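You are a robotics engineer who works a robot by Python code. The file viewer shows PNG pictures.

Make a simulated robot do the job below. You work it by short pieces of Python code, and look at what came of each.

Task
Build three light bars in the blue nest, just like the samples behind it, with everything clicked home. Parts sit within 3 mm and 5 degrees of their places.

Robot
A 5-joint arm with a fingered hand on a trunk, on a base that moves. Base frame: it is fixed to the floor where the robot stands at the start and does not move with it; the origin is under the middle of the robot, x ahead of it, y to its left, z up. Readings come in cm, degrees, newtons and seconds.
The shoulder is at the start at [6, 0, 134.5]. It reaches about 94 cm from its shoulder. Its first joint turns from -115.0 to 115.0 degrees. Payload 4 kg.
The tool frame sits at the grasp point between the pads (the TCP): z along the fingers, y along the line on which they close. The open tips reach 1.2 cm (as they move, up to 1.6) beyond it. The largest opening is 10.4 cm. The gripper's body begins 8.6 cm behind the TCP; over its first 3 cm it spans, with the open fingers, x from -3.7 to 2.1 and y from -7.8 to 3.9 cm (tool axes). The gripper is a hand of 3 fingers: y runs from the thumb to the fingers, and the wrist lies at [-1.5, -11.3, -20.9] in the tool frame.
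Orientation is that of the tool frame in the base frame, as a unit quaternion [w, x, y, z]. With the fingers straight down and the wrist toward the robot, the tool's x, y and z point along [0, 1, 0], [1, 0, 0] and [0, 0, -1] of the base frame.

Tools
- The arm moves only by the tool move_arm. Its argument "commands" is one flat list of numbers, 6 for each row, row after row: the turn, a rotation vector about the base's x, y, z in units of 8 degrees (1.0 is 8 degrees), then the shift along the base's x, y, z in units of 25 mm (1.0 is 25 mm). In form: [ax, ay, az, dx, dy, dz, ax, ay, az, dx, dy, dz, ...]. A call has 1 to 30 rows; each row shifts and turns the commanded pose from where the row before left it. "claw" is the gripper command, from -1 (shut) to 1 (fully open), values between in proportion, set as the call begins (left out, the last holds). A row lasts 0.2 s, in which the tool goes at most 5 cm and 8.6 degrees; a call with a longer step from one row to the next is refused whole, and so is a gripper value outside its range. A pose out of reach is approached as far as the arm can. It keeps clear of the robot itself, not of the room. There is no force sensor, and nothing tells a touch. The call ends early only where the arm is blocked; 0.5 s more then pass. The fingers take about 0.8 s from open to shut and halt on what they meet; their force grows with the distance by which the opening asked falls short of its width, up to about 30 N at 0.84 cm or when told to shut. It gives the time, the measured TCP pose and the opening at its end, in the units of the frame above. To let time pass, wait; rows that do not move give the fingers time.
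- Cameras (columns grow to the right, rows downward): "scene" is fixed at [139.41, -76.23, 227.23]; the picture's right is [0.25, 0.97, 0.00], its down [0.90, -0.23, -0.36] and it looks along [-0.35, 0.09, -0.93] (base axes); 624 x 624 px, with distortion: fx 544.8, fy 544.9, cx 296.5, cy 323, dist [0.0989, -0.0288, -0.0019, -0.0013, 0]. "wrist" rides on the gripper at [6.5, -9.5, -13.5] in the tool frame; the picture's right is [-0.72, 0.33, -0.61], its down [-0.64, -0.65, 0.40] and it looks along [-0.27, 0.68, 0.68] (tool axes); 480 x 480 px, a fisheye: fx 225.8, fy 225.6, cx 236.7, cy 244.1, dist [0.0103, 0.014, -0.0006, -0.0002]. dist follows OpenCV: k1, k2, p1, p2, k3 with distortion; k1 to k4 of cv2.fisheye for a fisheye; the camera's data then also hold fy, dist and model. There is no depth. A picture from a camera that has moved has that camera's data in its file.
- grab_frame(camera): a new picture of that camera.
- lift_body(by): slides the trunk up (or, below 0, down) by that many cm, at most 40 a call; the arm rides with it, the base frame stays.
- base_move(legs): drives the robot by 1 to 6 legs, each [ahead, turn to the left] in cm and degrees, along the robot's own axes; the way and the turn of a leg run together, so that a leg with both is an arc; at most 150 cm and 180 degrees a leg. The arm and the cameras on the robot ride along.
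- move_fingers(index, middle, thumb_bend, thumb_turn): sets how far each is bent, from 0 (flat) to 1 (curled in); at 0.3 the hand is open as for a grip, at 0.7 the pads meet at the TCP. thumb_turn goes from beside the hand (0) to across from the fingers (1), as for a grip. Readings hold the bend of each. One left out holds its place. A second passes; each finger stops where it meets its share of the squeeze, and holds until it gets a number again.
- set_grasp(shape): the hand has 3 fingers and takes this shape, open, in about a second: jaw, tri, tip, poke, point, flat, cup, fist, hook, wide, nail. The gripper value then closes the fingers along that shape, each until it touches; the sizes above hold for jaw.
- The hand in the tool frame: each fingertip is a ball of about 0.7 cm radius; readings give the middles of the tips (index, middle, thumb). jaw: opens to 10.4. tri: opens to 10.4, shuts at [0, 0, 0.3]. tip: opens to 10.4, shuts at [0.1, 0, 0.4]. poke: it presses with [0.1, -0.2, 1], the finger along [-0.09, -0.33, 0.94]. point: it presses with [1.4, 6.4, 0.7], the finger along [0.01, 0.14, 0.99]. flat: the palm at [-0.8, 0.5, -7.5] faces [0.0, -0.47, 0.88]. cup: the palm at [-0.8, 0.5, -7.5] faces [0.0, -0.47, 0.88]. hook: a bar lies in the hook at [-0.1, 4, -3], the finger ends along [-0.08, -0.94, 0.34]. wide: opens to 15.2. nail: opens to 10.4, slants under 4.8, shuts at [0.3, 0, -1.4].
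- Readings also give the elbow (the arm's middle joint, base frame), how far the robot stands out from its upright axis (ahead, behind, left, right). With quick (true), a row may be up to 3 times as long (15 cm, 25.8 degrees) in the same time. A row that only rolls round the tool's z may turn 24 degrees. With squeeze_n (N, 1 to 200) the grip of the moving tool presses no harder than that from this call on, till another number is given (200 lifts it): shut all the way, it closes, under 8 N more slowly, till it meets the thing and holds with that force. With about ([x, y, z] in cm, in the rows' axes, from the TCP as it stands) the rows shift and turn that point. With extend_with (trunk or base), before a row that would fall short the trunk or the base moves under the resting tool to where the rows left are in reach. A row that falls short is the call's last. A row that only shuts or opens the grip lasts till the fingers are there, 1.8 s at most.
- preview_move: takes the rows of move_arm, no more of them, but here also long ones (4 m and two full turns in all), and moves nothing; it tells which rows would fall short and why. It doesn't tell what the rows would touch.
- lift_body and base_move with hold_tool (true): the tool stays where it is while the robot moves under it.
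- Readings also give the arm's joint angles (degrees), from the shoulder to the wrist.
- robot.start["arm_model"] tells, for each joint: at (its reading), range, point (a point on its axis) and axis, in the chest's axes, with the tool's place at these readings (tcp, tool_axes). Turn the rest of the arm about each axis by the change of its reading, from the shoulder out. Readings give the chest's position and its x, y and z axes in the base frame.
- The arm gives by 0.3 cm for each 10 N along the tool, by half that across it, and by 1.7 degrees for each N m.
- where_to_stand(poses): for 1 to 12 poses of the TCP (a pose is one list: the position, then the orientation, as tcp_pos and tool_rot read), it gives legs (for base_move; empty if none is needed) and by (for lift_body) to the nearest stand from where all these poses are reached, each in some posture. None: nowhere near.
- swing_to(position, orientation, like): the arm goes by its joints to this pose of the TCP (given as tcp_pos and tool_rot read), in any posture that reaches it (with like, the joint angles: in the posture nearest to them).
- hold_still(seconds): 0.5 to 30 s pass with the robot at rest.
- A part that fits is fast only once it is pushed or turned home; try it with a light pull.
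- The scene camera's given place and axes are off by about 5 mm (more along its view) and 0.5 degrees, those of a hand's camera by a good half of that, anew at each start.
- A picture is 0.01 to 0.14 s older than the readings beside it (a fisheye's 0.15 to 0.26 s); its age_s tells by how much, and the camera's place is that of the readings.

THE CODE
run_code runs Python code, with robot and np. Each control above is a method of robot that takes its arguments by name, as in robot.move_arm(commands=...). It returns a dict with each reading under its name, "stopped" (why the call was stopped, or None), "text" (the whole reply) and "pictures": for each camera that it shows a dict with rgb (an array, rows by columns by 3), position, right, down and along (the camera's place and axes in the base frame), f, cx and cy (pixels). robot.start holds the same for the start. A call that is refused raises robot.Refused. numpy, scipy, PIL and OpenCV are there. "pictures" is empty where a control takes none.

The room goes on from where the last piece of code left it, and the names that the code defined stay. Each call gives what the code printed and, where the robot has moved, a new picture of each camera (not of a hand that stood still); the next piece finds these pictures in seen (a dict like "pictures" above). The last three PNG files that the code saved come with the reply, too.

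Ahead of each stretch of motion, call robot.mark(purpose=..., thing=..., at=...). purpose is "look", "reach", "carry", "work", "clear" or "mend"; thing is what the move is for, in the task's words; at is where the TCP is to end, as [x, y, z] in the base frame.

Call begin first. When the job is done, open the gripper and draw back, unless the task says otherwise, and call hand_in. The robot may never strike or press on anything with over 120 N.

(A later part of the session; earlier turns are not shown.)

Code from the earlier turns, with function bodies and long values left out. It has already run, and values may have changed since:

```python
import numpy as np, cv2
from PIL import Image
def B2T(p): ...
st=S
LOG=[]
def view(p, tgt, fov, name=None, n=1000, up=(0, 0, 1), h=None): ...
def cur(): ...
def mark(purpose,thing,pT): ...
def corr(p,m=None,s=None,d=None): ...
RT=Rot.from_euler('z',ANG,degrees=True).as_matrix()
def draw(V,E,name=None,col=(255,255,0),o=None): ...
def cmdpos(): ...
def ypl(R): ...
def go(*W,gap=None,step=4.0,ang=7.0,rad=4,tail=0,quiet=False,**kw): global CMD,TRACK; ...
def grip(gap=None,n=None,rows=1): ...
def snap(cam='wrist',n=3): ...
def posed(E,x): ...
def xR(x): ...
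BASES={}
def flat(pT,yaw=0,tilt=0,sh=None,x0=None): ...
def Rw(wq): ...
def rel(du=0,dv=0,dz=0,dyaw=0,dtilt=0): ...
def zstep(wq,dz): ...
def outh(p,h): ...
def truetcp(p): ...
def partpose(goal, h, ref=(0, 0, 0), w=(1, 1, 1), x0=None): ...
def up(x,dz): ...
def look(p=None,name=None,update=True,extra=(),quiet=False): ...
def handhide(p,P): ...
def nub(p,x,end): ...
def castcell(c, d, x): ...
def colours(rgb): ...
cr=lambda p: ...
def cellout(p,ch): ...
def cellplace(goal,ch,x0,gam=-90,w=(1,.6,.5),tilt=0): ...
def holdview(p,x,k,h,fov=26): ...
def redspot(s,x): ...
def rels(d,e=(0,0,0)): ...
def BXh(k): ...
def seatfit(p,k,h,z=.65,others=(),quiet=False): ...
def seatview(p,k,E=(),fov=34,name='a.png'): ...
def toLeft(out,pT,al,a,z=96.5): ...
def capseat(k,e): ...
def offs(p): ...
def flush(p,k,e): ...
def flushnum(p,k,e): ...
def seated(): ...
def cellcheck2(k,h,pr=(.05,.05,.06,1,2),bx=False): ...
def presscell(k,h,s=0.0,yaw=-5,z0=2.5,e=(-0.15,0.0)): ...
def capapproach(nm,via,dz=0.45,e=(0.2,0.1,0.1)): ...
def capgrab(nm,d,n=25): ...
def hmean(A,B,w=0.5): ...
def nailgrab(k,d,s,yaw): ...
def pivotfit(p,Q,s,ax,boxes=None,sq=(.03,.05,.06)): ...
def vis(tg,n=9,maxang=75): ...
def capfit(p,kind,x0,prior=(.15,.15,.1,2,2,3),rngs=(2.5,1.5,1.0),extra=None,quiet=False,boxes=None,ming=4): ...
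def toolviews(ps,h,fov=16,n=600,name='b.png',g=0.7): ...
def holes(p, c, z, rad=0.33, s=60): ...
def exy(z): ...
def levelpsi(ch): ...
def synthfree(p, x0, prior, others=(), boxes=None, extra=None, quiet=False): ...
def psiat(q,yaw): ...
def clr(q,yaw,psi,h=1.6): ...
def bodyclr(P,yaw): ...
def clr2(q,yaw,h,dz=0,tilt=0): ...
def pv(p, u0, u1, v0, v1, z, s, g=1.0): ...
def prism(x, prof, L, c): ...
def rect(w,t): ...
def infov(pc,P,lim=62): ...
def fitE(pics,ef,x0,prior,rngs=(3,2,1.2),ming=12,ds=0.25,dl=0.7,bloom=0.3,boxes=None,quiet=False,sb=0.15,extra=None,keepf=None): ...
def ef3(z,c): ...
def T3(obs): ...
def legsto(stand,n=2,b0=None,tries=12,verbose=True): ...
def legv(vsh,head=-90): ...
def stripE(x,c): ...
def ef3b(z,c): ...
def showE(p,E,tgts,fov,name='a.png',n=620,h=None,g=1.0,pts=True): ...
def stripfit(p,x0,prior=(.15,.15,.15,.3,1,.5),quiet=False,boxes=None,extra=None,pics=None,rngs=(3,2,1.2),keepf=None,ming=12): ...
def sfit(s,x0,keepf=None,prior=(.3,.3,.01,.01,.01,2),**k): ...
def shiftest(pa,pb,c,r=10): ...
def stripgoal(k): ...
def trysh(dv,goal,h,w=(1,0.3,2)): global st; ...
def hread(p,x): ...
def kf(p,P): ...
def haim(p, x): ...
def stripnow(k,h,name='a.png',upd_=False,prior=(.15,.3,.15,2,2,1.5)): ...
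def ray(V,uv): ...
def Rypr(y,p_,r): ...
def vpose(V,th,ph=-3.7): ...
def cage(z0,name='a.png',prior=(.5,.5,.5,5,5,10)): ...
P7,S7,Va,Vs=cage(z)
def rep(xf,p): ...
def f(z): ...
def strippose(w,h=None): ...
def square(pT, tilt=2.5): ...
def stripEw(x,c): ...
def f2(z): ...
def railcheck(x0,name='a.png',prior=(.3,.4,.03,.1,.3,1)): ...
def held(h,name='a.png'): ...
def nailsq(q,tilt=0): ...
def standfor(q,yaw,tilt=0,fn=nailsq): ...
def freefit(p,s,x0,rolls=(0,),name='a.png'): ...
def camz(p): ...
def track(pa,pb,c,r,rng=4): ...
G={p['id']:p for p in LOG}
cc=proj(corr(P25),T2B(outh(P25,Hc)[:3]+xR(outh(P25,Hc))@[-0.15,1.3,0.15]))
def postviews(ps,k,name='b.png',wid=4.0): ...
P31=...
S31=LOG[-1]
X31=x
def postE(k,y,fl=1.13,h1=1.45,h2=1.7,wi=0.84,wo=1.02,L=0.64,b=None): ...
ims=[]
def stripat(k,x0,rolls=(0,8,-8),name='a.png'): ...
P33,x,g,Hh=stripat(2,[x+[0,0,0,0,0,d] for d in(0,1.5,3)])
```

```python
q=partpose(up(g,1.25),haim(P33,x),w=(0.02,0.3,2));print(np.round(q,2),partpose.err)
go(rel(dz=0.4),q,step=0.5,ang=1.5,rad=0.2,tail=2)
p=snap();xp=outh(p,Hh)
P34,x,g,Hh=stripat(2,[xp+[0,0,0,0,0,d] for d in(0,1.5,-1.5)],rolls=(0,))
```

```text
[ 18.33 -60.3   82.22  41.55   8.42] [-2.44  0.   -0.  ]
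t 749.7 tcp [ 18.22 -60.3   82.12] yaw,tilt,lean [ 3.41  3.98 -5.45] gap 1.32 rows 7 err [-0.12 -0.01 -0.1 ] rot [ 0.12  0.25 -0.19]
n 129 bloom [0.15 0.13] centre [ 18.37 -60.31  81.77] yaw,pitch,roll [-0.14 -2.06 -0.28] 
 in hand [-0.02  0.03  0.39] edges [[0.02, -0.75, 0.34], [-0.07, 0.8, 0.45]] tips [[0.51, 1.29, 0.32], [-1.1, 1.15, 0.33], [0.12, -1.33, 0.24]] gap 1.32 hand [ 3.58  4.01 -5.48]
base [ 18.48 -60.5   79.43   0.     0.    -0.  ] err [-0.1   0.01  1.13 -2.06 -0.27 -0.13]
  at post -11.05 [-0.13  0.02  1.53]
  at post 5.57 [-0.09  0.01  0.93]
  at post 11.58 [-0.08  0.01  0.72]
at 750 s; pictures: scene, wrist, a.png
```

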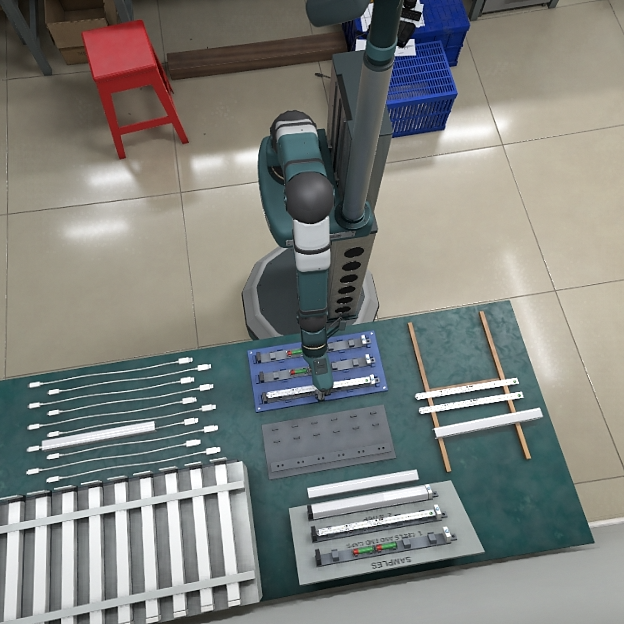

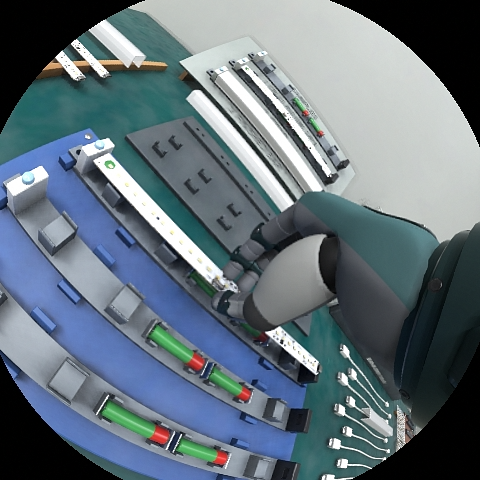

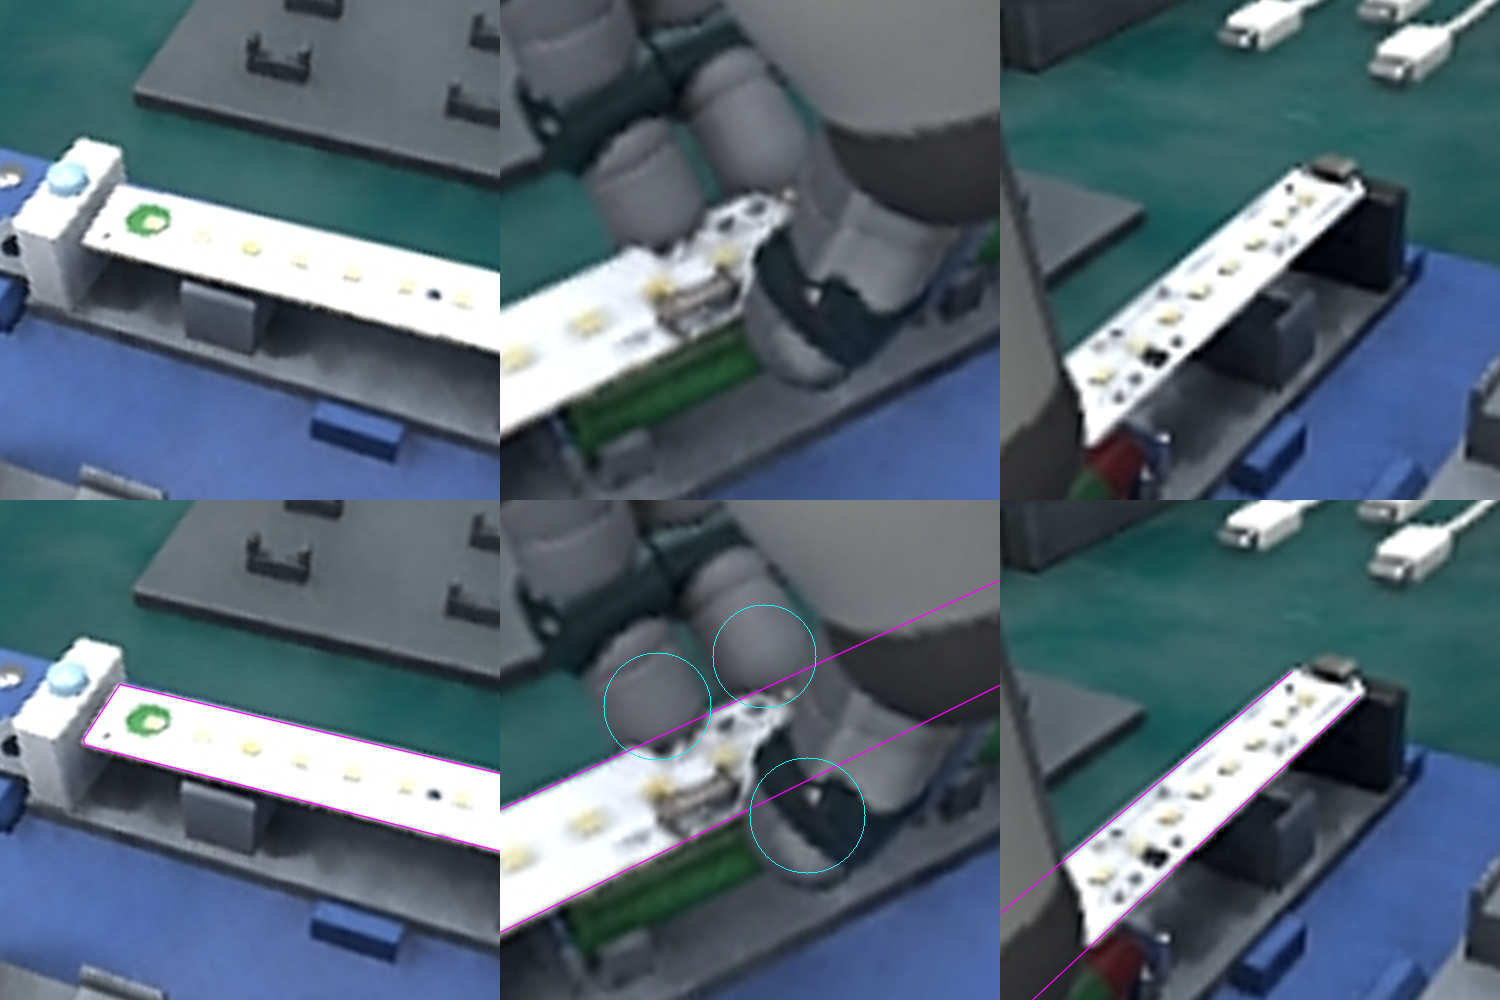

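```python
go(rel(du=0.09,dz=-0.15,dyaw=0.1),rel(du=0.09,dz=-0.55,dyaw=0.1),step=0.25,rad=0.05,tail=2)
p=snap();xp=outh(p,Hh)
P35,x,g,Hi=stripat(2,[xp],rolls=(0,));print('can',track(P34,P35,cc,5),'dot',track(P34,P35,(109,164),5,6))
postviews([P34,P35],2)
```

```text
t 751.0 tcp [ 18.45 -60.32  81.62] yaw,tilt,lean [ 3.75  4.13 -5.63] gap 1.34 rows 6 err [ 0.04 -0.03 -0.05] rot [0.03 0.1  0.04]
n 128 bloom [0.15 0.14] centre [ 18.6  -60.26  81.32] yaw,pitch,roll [ 0.2  -2.13 -0.04] 
 in hand [-0.03  0.02  0.39] edges [[0.01, -0.75, 0.33], [-0.08, 0.8, 0.45]] tips [[0.51, 1.29, 0.32], [-1.1, 1.15, 0.33], [0.12, -1.33, 0.24]] gap 1.34 hand [ 3.77  4.24 -5.59]
base [ 18.48 -60.54  79.43   0.     0.    -0.  ] err [ 0.12  0.12  0.68 -2.13 -0.04  0.2 ]
  at post -11.05 [0.16 0.12 1.1 ]
  at post 5.57 [0.1  0.11 0.48]
  at post 11.58 [0.08 0.11 0.26]
can [0.06 0.08 0.99] dot [-0.51  0.11  0.99]
at 751 s; pictures: scene, wrist, a.png, b.png
```

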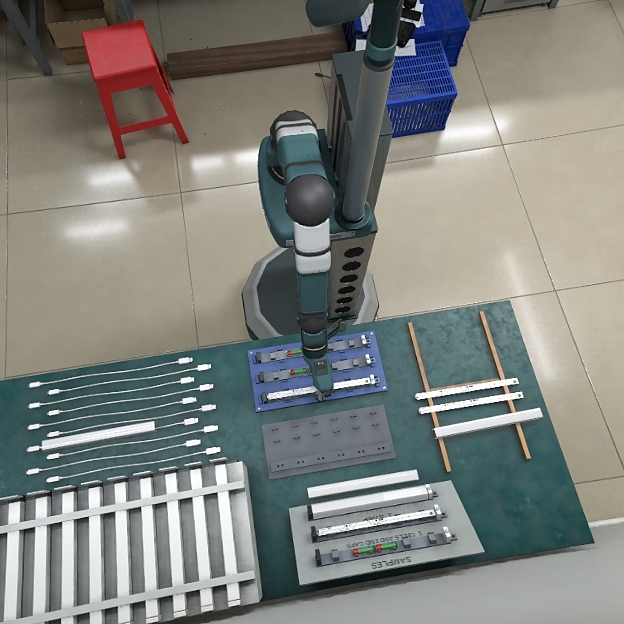

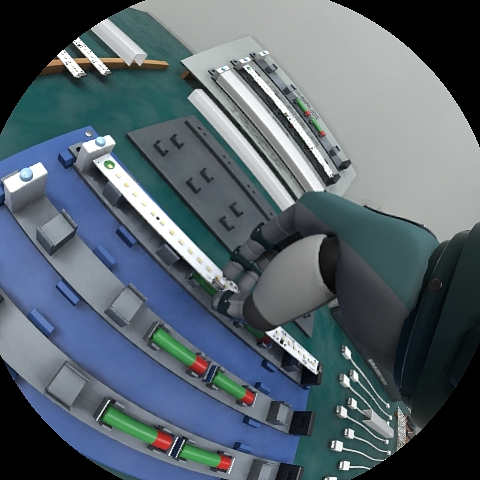

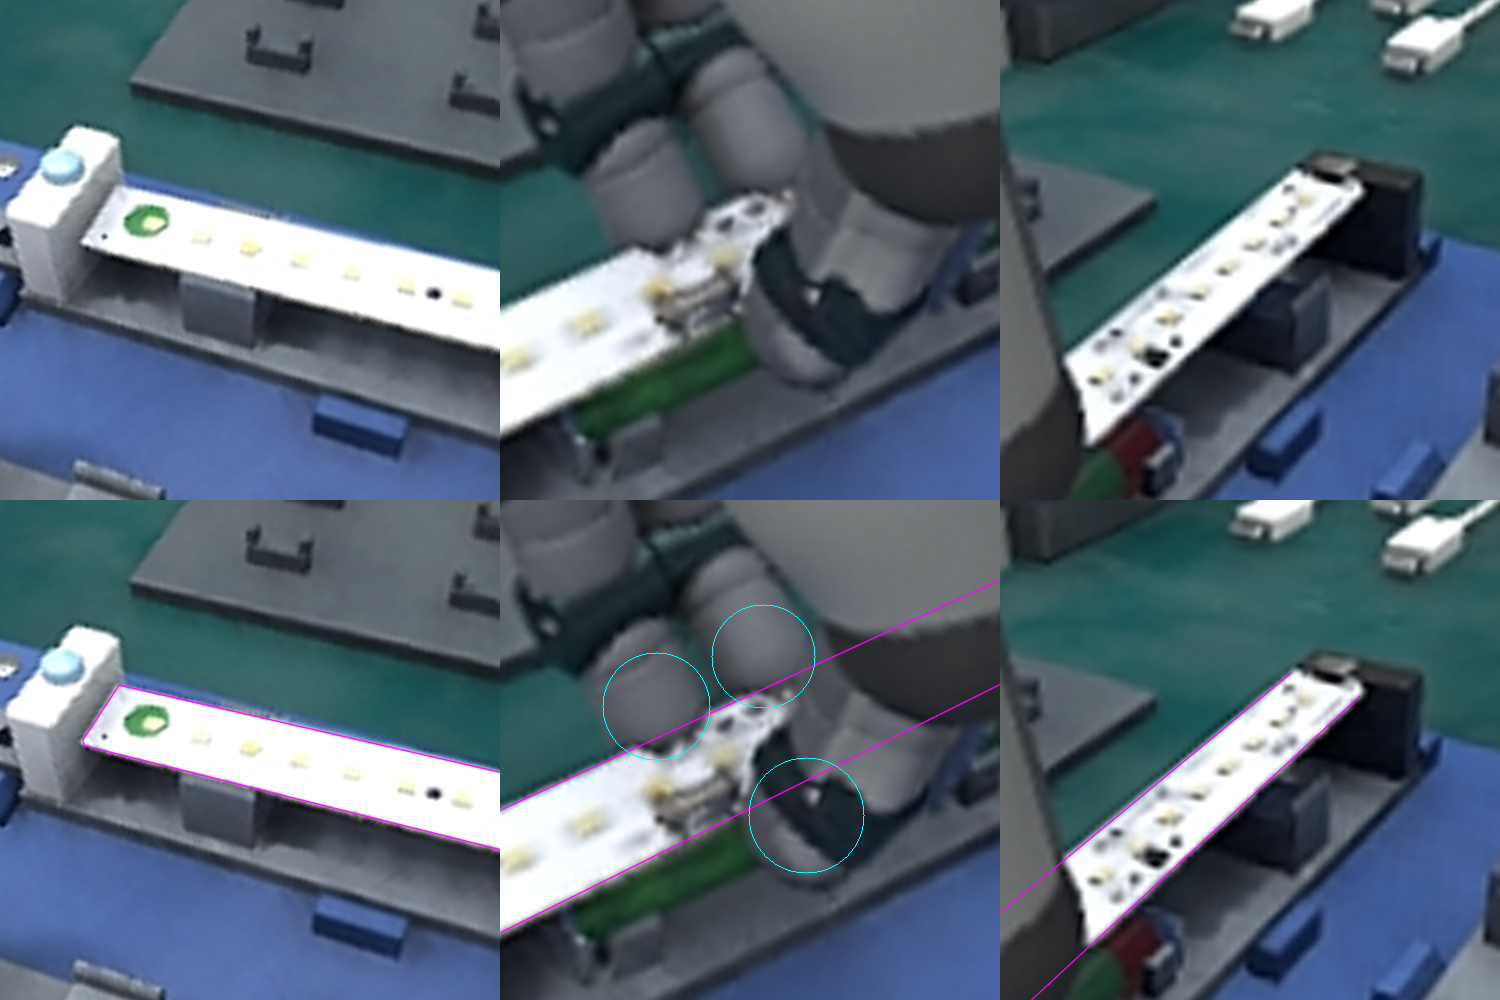

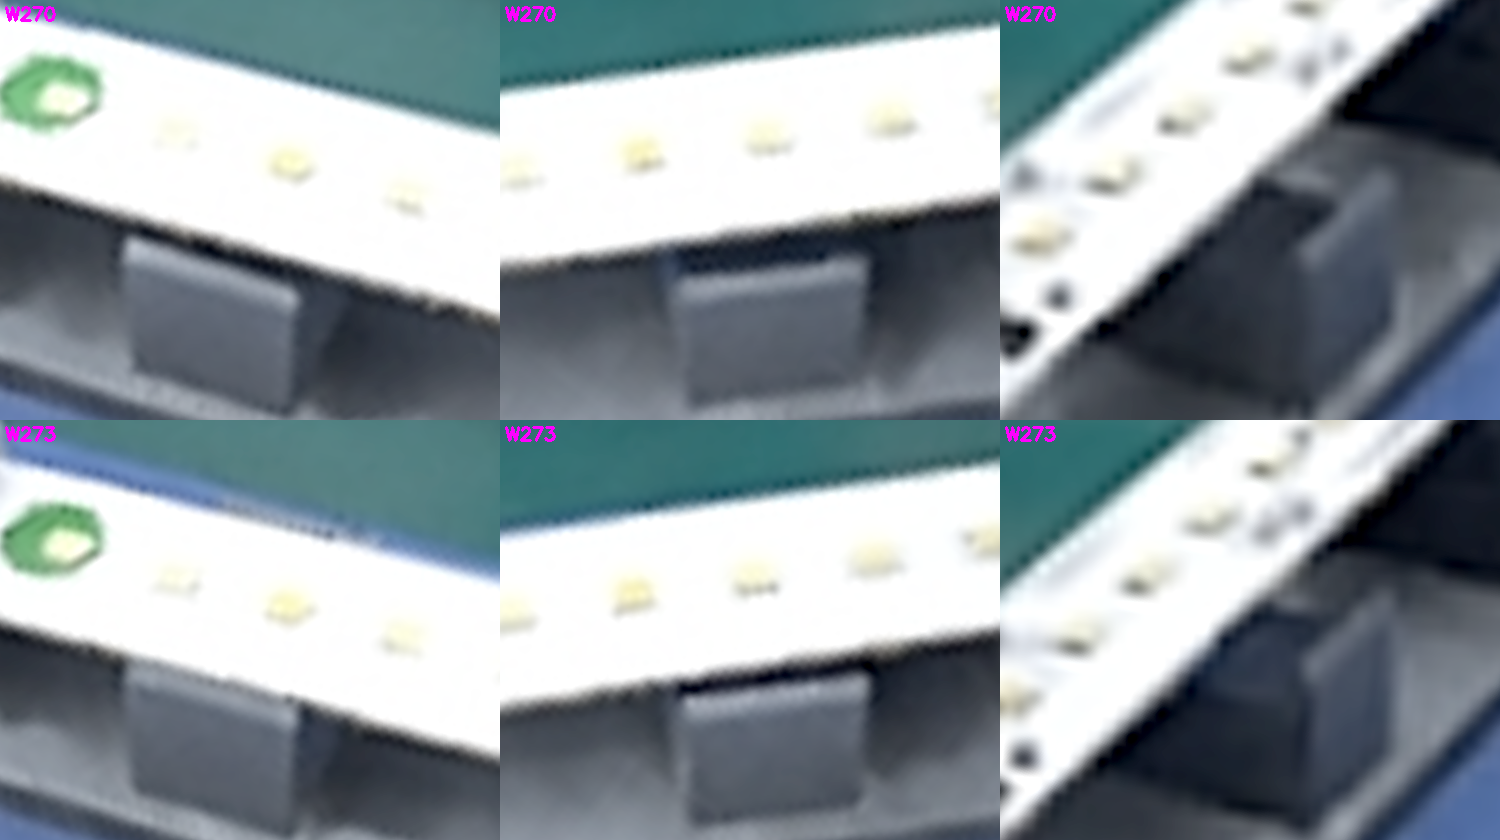

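```python
go(rel(du=-0.08,dv=-0.06,dz=-0.1),rel(du=-0.08,dv=-0.06,dz=-0.32),step=0.15,rad=0.03,tail=2)
p=snap();xp=outh(p,Hi)
P36,x,g,Hj=stripat(2,[xp,xp+[0,0,0,1.2,0,0]],rolls=(0,));print('can',track(P34,P36,cc,5),'dot',track(P34,P36,(109,164),5,6))
postviews([P35,P36],2)
```

```text
t 752.3 tcp [ 18.37 -60.34  81.29] yaw,tilt,lean [ 3.75  4.13 -5.63] gap 1.34 rows 6 err [ 0.03  0.01 -0.07] rot [0.08 0.1  0.04]
n 129 bloom [0.15 0.13] centre [ 18.49 -60.38  81.  ] yaw,pitch,roll [ 0.02 -1.43 -0.19] 
 in hand [-0.02  0.04  0.41] edges [[0.02, -0.74, 0.35], [-0.07, 0.81, 0.47]] tips [[0.51, 1.29, 0.32], [-1.1, 1.15, 0.33], [0.12, -1.33, 0.24]] gap 1.34 hand [ 3.72  4.19 -5.6 ]
base [ 18.47 -60.53  79.43   0.     0.    -0.01] err [ 0.02 -0.02  0.36 -1.43 -0.19  0.03]
  at post -11.05 [ 0.02 -0.01  0.64]
  at post 5.57 [ 0.01 -0.02  0.23]
  at post 11.58 [ 0.01 -0.02  0.08]
can [ 0.16 -0.07  0.99] dot [ 0.57 -1.57  0.98]
at 752 s; pictures: scene, wrist, a.png, b.png
```

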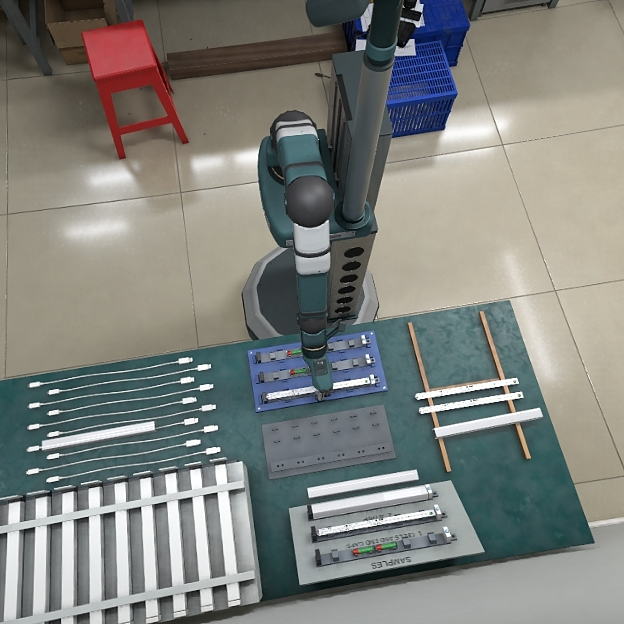

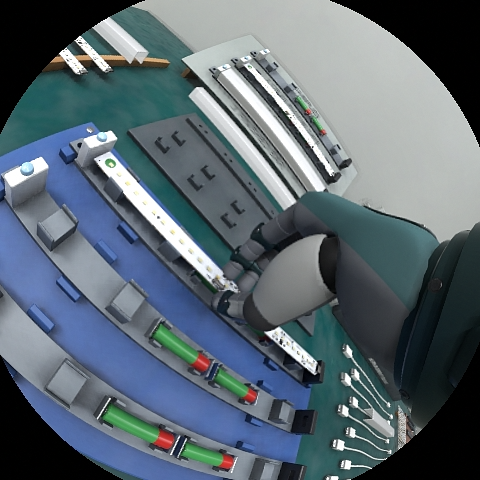

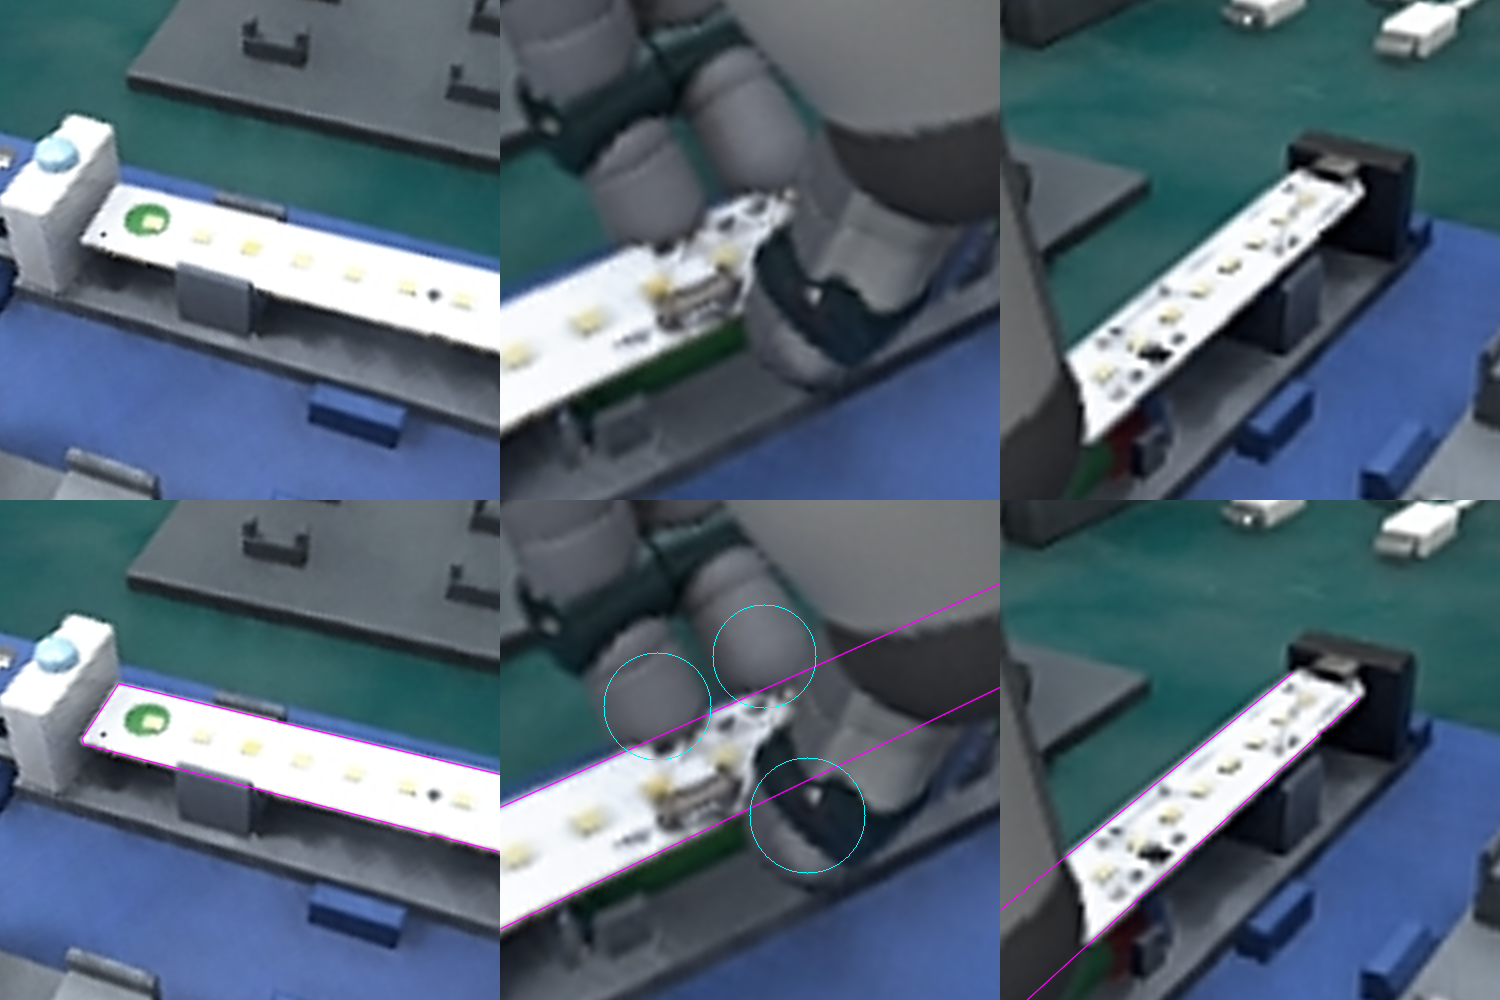

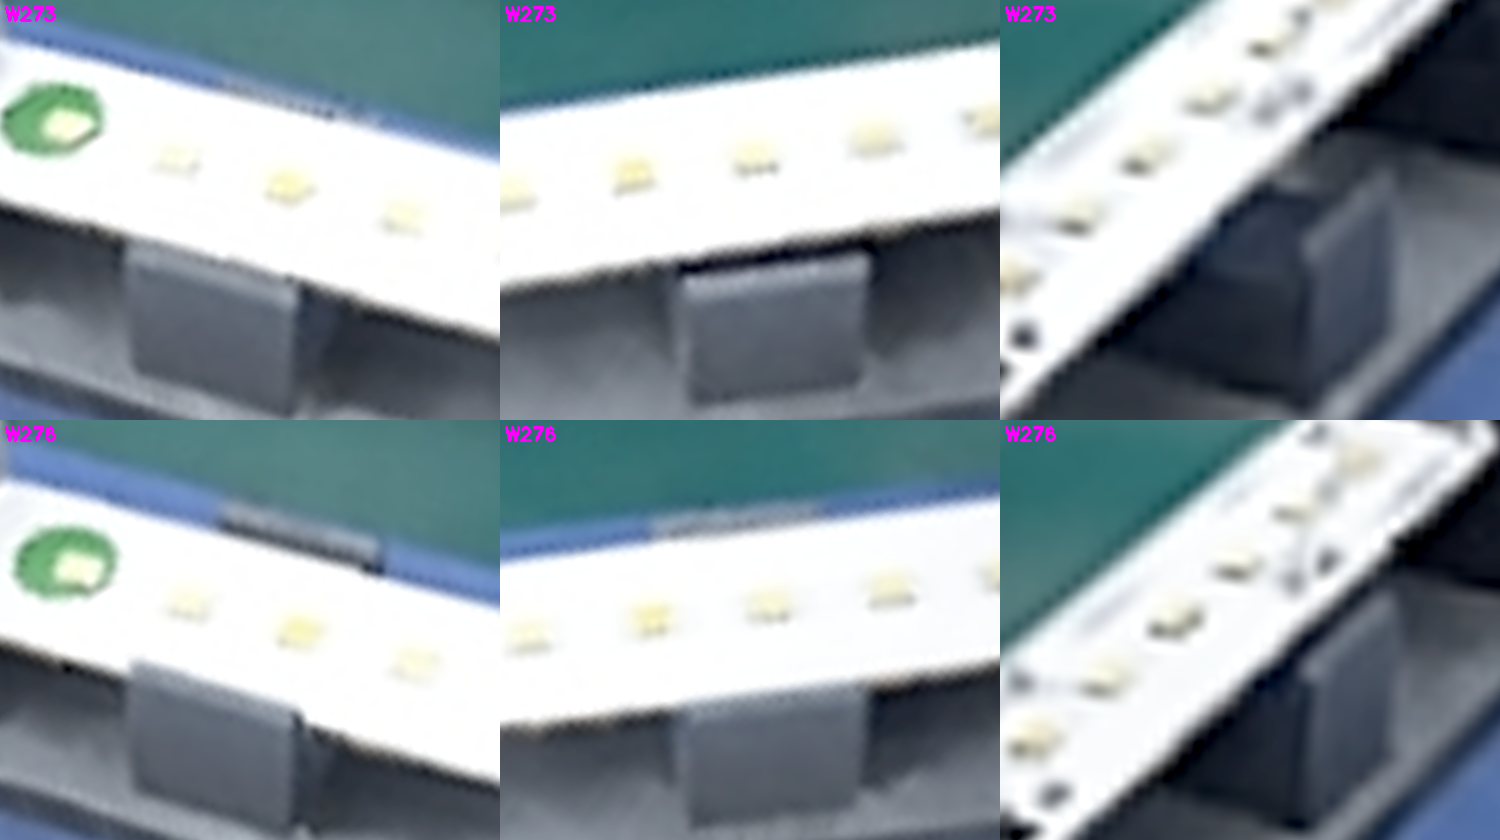

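```python
go(rel(dz=-0.2),step=0.1,tail=2)
p=snap();xp=outh(p,Hj)
P37,x,g,Hk=stripat(2,[xp,xp+[0,0,0,1.0,0,0]],rolls=(0,));print('can',track(P34,P37,cc,5))
zlow=(x[:3]+xR(x)@[0,-11.22,0])[2]-g[2]
if zlow<0.33:
    mark('clear','LED strip',B2T(cur()[0]))
    grip(2.2,rows=3)
    P38,x,g,Hk=stripat(2,[g+[0,0,0.1,0,0,0],x],rolls=(0,))
    postviews([P37,P38],2)
else: postviews([P36,P37],2)
```

```text
t 753.6 tcp [ 18.3  -60.36  81.27] yaw,tilt,lean [ 3.75  4.13 -5.63] gap 1.25 rows 6 err [-0.02 -0.01  0.11] rot [0.08 0.1  0.04]
n 128 bloom [0.15 0.13] centre [ 18.41 -60.35  80.82] yaw,pitch,roll [ 0.01 -0.46 -0.12] 
 in hand [-0.02  0.    0.42] edges [[0.02, -0.77, 0.36], [-0.07, 0.78, 0.48]] tips [[0.56, 1.26, 0.29], [-1.1, 1.15, 0.33], [0.12, -1.26, 0.33]] gap 1.25 hand [ 3.71  4.22 -5.61]
base [ 18.42 -60.54  79.43   0.     0.     0.04] err [-0.01  0.02  0.18 -0.46 -0.12 -0.03]
  at post -11.05 [-0.02  0.02  0.27]
  at post 5.57 [-0.01  0.02  0.14]
  at post 11.58 [-0.01  0.02  0.09]
can [0.07 0.31 0.97]
t 755.0 tcp [ 18.29 -60.36  81.27] [ 3.75  4.13 -5.63] gap 2.22 bend [0.62, 0.62, 0.62, 1.0] tips [[0.59, 1.79, 0.43], [-1.08, 1.77, 0.43], [0.13, -1.82, 0.27]]
n 131 bloom [0.15 0.15] centre [ 18.41 -60.35  80.7 ] yaw,pitch,roll [ 0.04 -0.03  1.81] 
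 in hand [-0.02  0.    0.55] edges [[0.03, -0.77, 0.46], [-0.06, 0.78, 0.63]] tips [[0.59, 1.79, 0.43], [-1.08, 1.77, 0.43], [0.13, -1.82, 0.27]] gap 2.22 hand [ 3.74  4.22 -5.63]
base [ 18.42 -60.54  79.43   0.     0.     0.01] err [-0.01  0.02  0.06 -0.03  1.81  0.03]
  at post -11.05 [-0.    0.02  0.06]
  at post 5.57 [-0.01  0.02  0.06]
  at post 11.58 [-0.02  0.02  0.05]
at 755 s; pictures: scene, wrist, a.png, b.png
```

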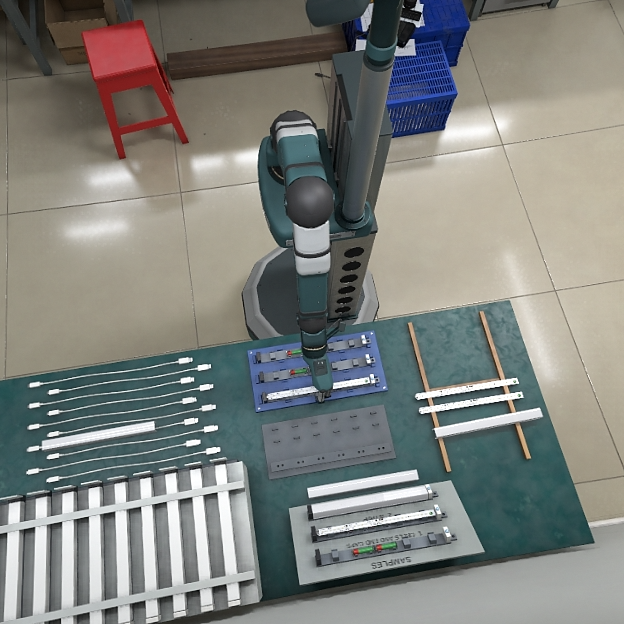

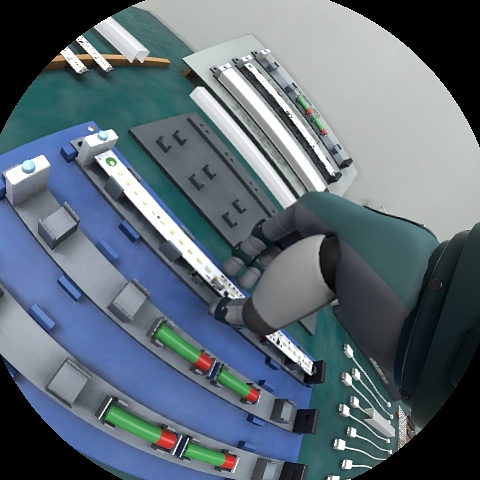

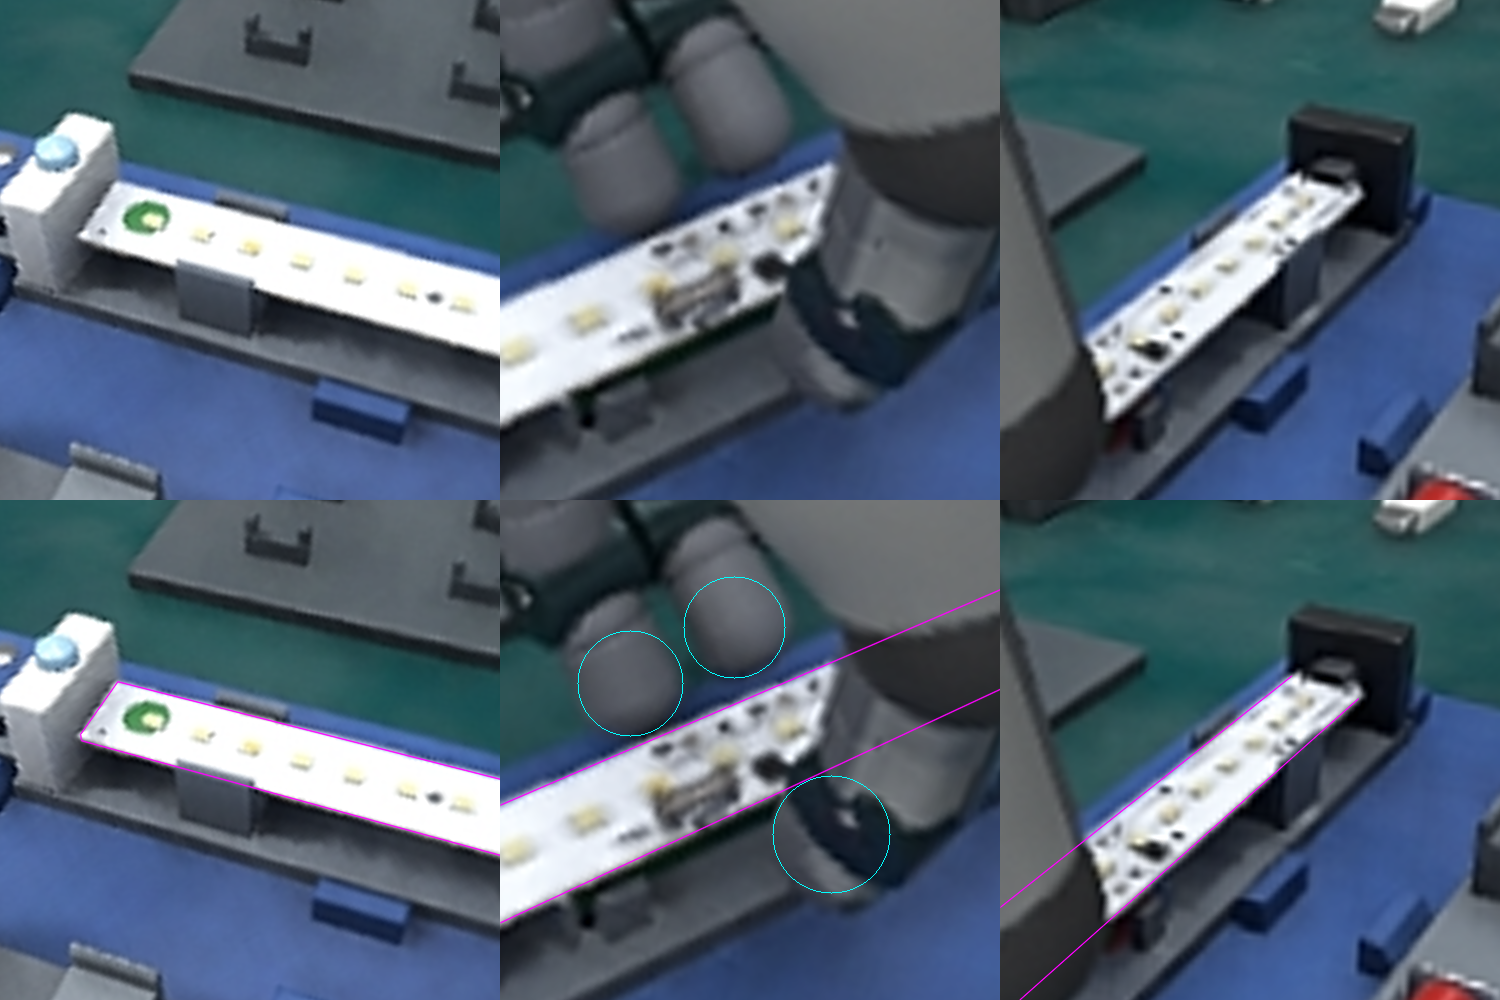

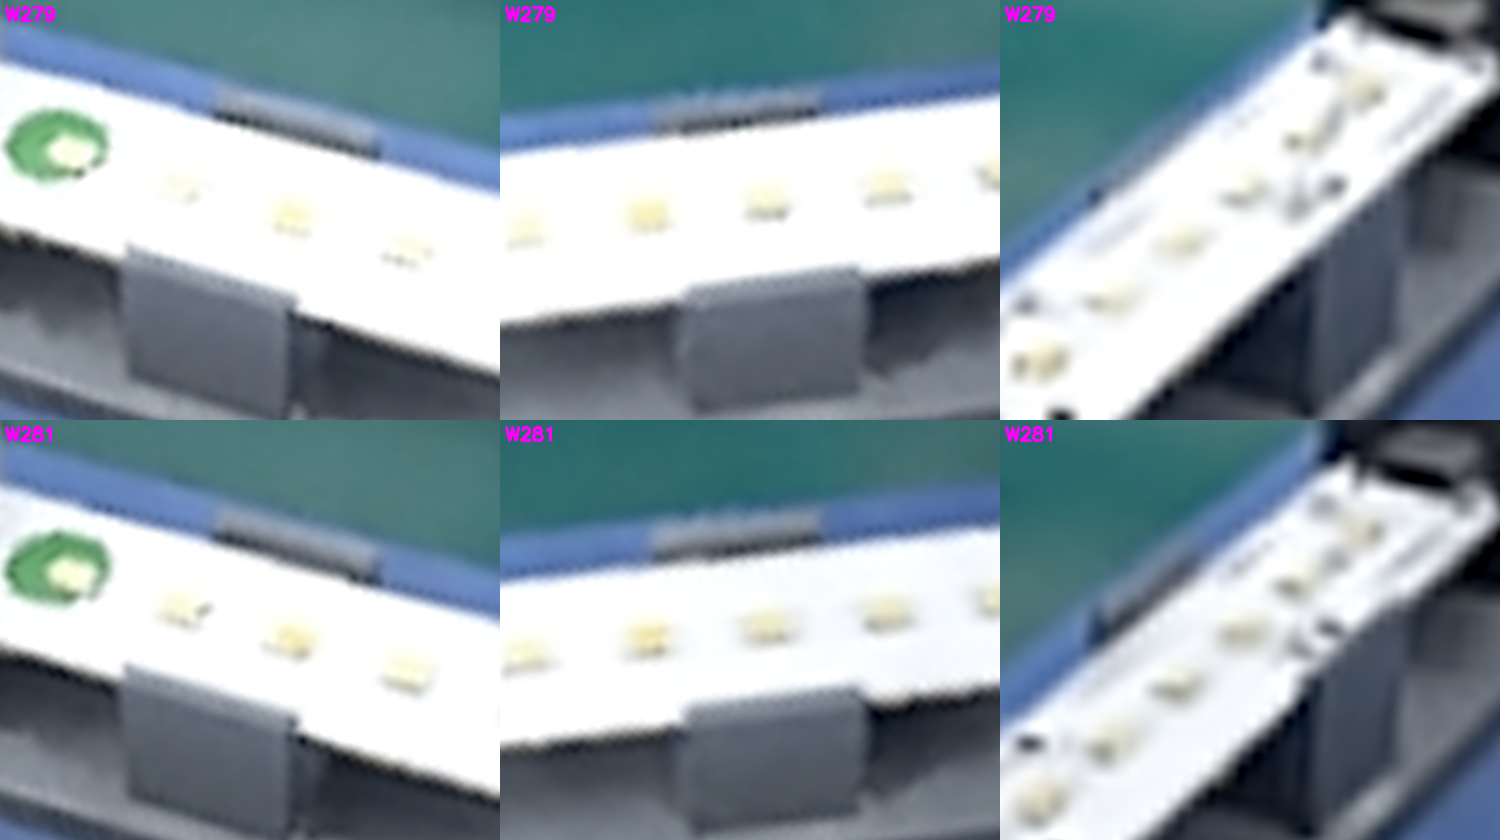

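```python
XS={2:x.copy()}
def strippress(k,xs,depth=1.3,sv=-2.3):
    q=xs[:3]+[-0.42,sv,0];q[2]=81.9
    mark('work','LED strip',q)
    go(rel(dz=82.45-B2T(cmdpos())[2]),step=1.2,quiet=True)
    w=square(q+[0,0,0.45],0)
    go(w,gap=0,squeeze_n=8,step=1.5,tail=2);print(st['fingertips'])
    pa=snap();look(pa,update=False,quiet=True)
    go(zstep(w,-0.45-depth),step=0.45,tail=3);F=(B2T(cur()[0])[2]-B2T(cmdpos())[2])/0.03;print('force about %.0f N'%F,st['fingertips'])
    pb=snap();look(pb,update=False,quiet=True)
    for p in(pa,pb): print(p['id'],truetcp(p)[0],p['bases'][k],stripfit(p,xs,prior=(.01,.2,.2,.5,1,.03),quiet=True)-xs)
    return pa,pb
pa,pb=strippress(2,XS[2])
postviews([P38,pa,pb],2)
```

```text
t 757.5 tcp [ 17.87 -62.67  82.41] yaw,tilt,lean [-6.19 -0.07 -0.09] gap 0.0 rows 5 err [-0.12 -0.03  0.06] rot [-0.08  0.08  0.07]
[[0.65, 0.41, 0.44], [-1.03, 0.35, 0.35], [0.01, -0.59, 0.33]]
t 759.2 tcp [ 18.21 -62.59  81.85] yaw,tilt,lean [-6.44  0.97  0.1 ] gap 0.0 rows 8 err [0.23 0.06 1.25] rot [-0.01 -0.97 -0.19]
force about 42 N [[0.64, -0.11, 0.27], [-1.11, 0.21, 0.31], [-0.28, -0.59, 0.32]]
W283 [ 18.02 -62.6   82.46] [ 18.42 -60.58  79.43   0.     0.     0.05] [-0.   -0.01  0.02 -0.03 -0.35  0.  ]
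W284 [ 18.38 -62.57  81.95] [ 18.42 -60.56  79.43   0.     0.     0.04] [-0.    0.08 -0.01  0.04 -0.28  0.  ]
at 759 s; pictures: scene, wrist, b.png
```

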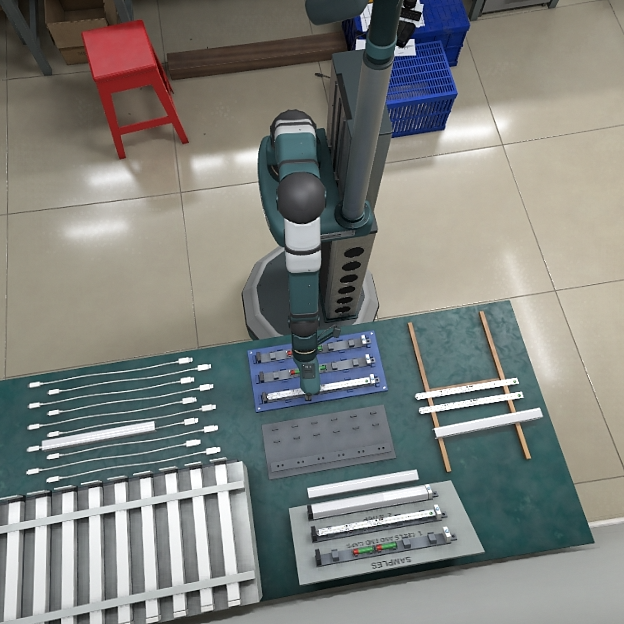

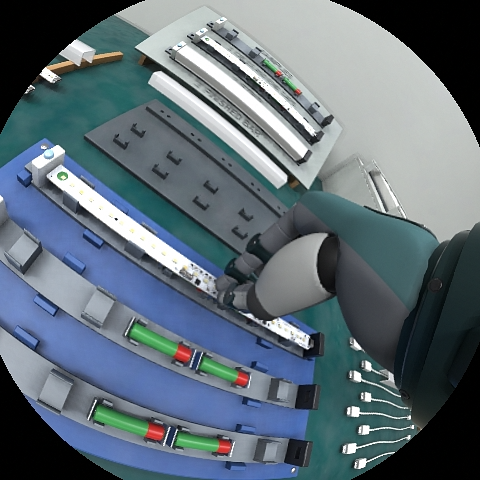

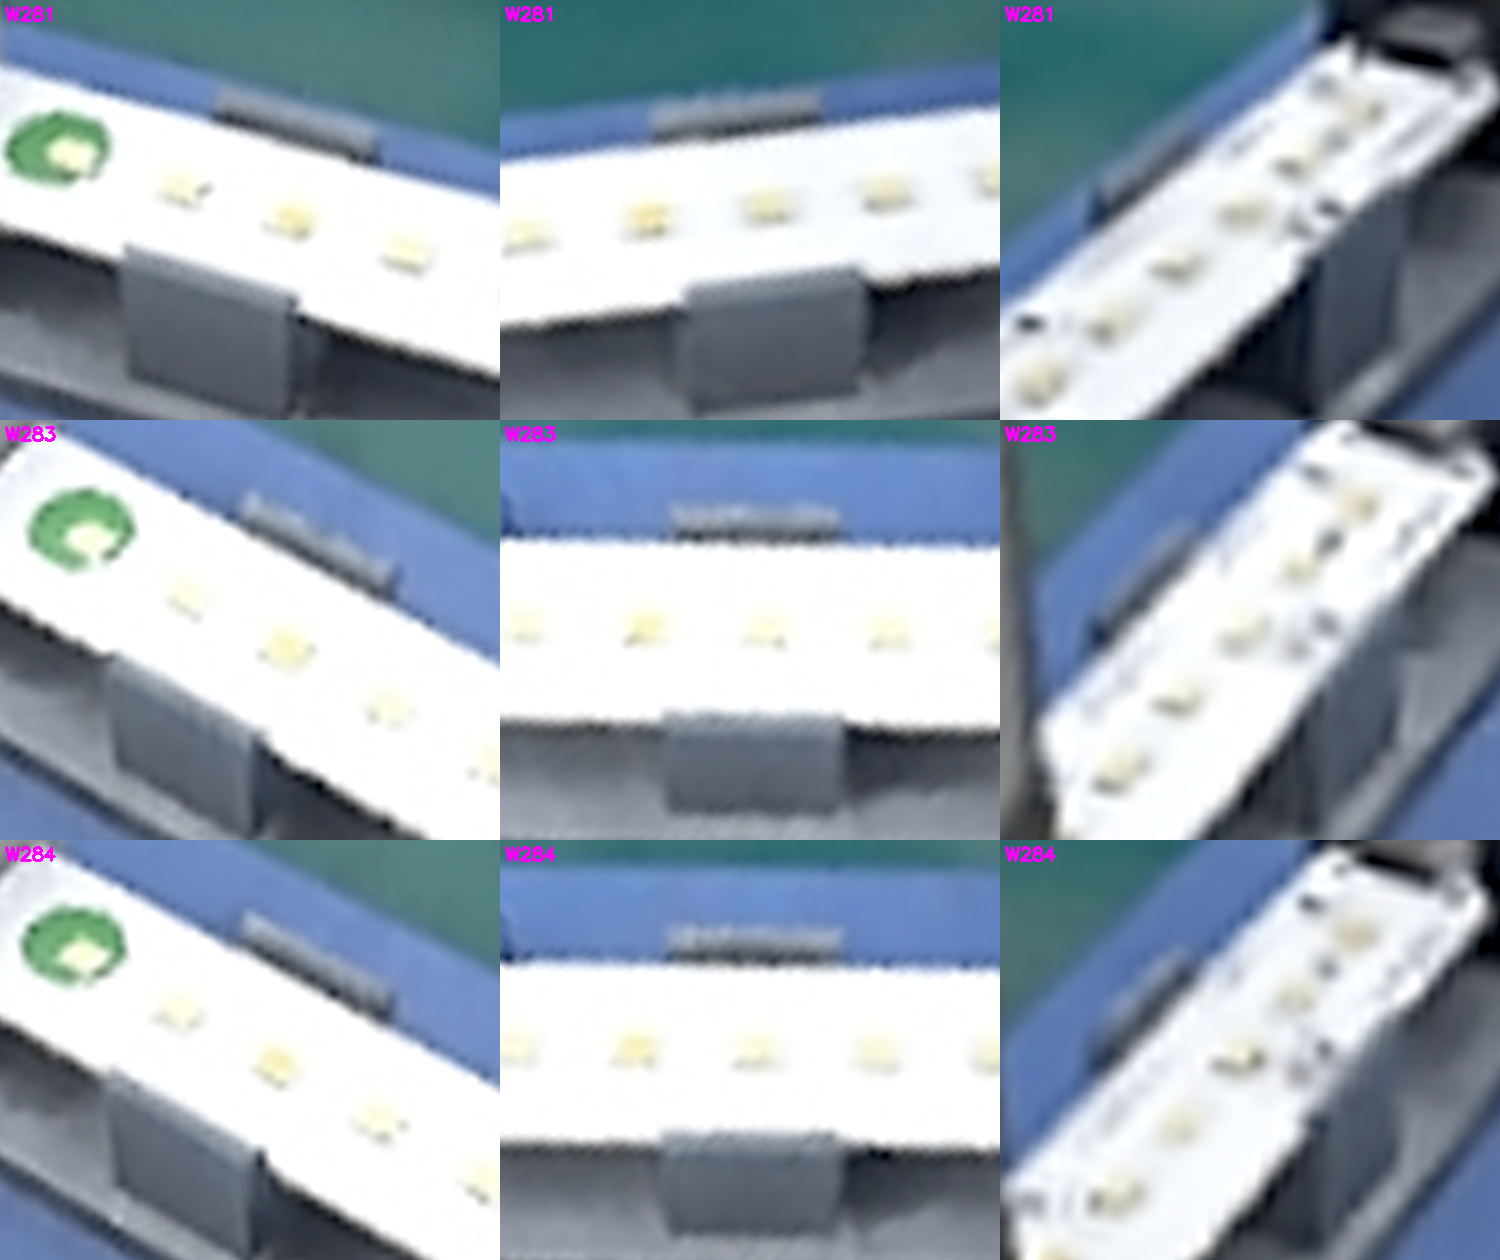

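```python
xs=XS[2]+[0,0.08,-0.02,0,0,0]
w=flat([xs[0]-0.04,xs[1]+0.3,81.13],0.0,3.0);print(np.round(w,2),ypl(RT@Rw(w)))
mark('work','LED strip',w)
go(rel(dz=82.35-B2T(cmdpos())[2]),step=1.2,quiet=True)
go(zstep(w,1.25),gap=2.4,step=1.5,tail=1)
go(w,step=0.8,tail=1)
grip(n=14,rows=5)
pa=snap();look(pa,update=False)
go(rel(dz=0.4),step=0.3,tail=2)
pb=snap();look(pb,update=False)
postviews([pa,pb],2)
ims=[]
for p in(pa,pb):
    pc=corr(p);row=[]
    for y in (15.3,8,-14.5):
        tg=BASES[2][:3]+[-1.2,y,0.2];d=np.linalg.norm(B2T(pc['position'])-tg);V=view(pc,tg,np.degrees(2*np.arctan(5/2/d)),n=500,h=420);row.append(((V['rgb']/255.)**0.7*255).astype(np.uint8))
    ims.append(np.hstack(row))
Image.fromarray(np.vstack(ims)).save('a.png')
for p in(pa,pb): print(stripfit(p,xs+[0,0,0.3*(p is pb),0,0,0],prior=(.01,.2,.3,1,2,.03),quiet=True)-xs)
```

```text
[ 18.37 -59.97  81.13  40.07   3.9 ] [ 0.    3.   -2.51]
t 761.2 tcp [ 18.33 -59.96  82.3 ] yaw,tilt,lean [-0.2   2.96 -2.54] gap 2.22 rows 4 err [-0.04  0.01 -0.08] rot [-0.03  0.04 -0.11]
t 762.0 tcp [ 18.51 -59.9   81.02] yaw,tilt,lean [-0.28  3.03 -2.29] gap 2.25 rows 4 err [ 0.15  0.07 -0.11] rot [ 0.22 -0.03 -0.2 ]
t 763.6 tcp [ 18.5  -59.89  81.03] [-0.28  3.03 -2.29] gap 1.12 bend [0.67, 0.67, 0.65, 1.0] tips [[0.59, 1.08, 0.38], [-1.12, 1.23, 0.47], [-0.04, -1.42, 0.31]]
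W285 d [ 0.11  0.04  0.02  0.07 -0.04  0.09] sd [0.01 0.02 0.01] holes 0 mad 0.06 bases [[6.79, -60.53, 0.05], [12.59, -60.53, 0.0], [18.47, -60.53, -0.1]]
   true tcp [ 18.58 -59.93  81.1 ] true-aim [ 0.22  0.04 -0.03] ypl [-0.2   3.03 -2.29]
t 765.1 tcp [ 18.38 -60.02  81.44] yaw,tilt,lean [-0.28  3.03 -2.29] gap 1.12 rows 5 err [ 0.02 -0.05 -0.09] rot [ 0.23 -0.03 -0.2 ]
W286 d [ 0.06 -0.09 -0.04  0.02 -0.05  0.04] sd [0.01 0.02 0.01] holes 0 mad 0.08 bases [[6.79, -60.53, 0.06], [12.59, -60.53, 0.02], [18.46, -60.55, -0.09]]
   true tcp [ 18.5  -59.95  81.55] true-aim [0.14 0.02 0.02] ypl [-0.19  3.06 -2.33]
[ 0.   -0.12  0.22  0.08  0.8  -0.  ]
[ 0.   -0.15  0.57 -1.28  0.22 -0.  ]
at 765 s; pictures: scene, wrist, b.png, a.png
```

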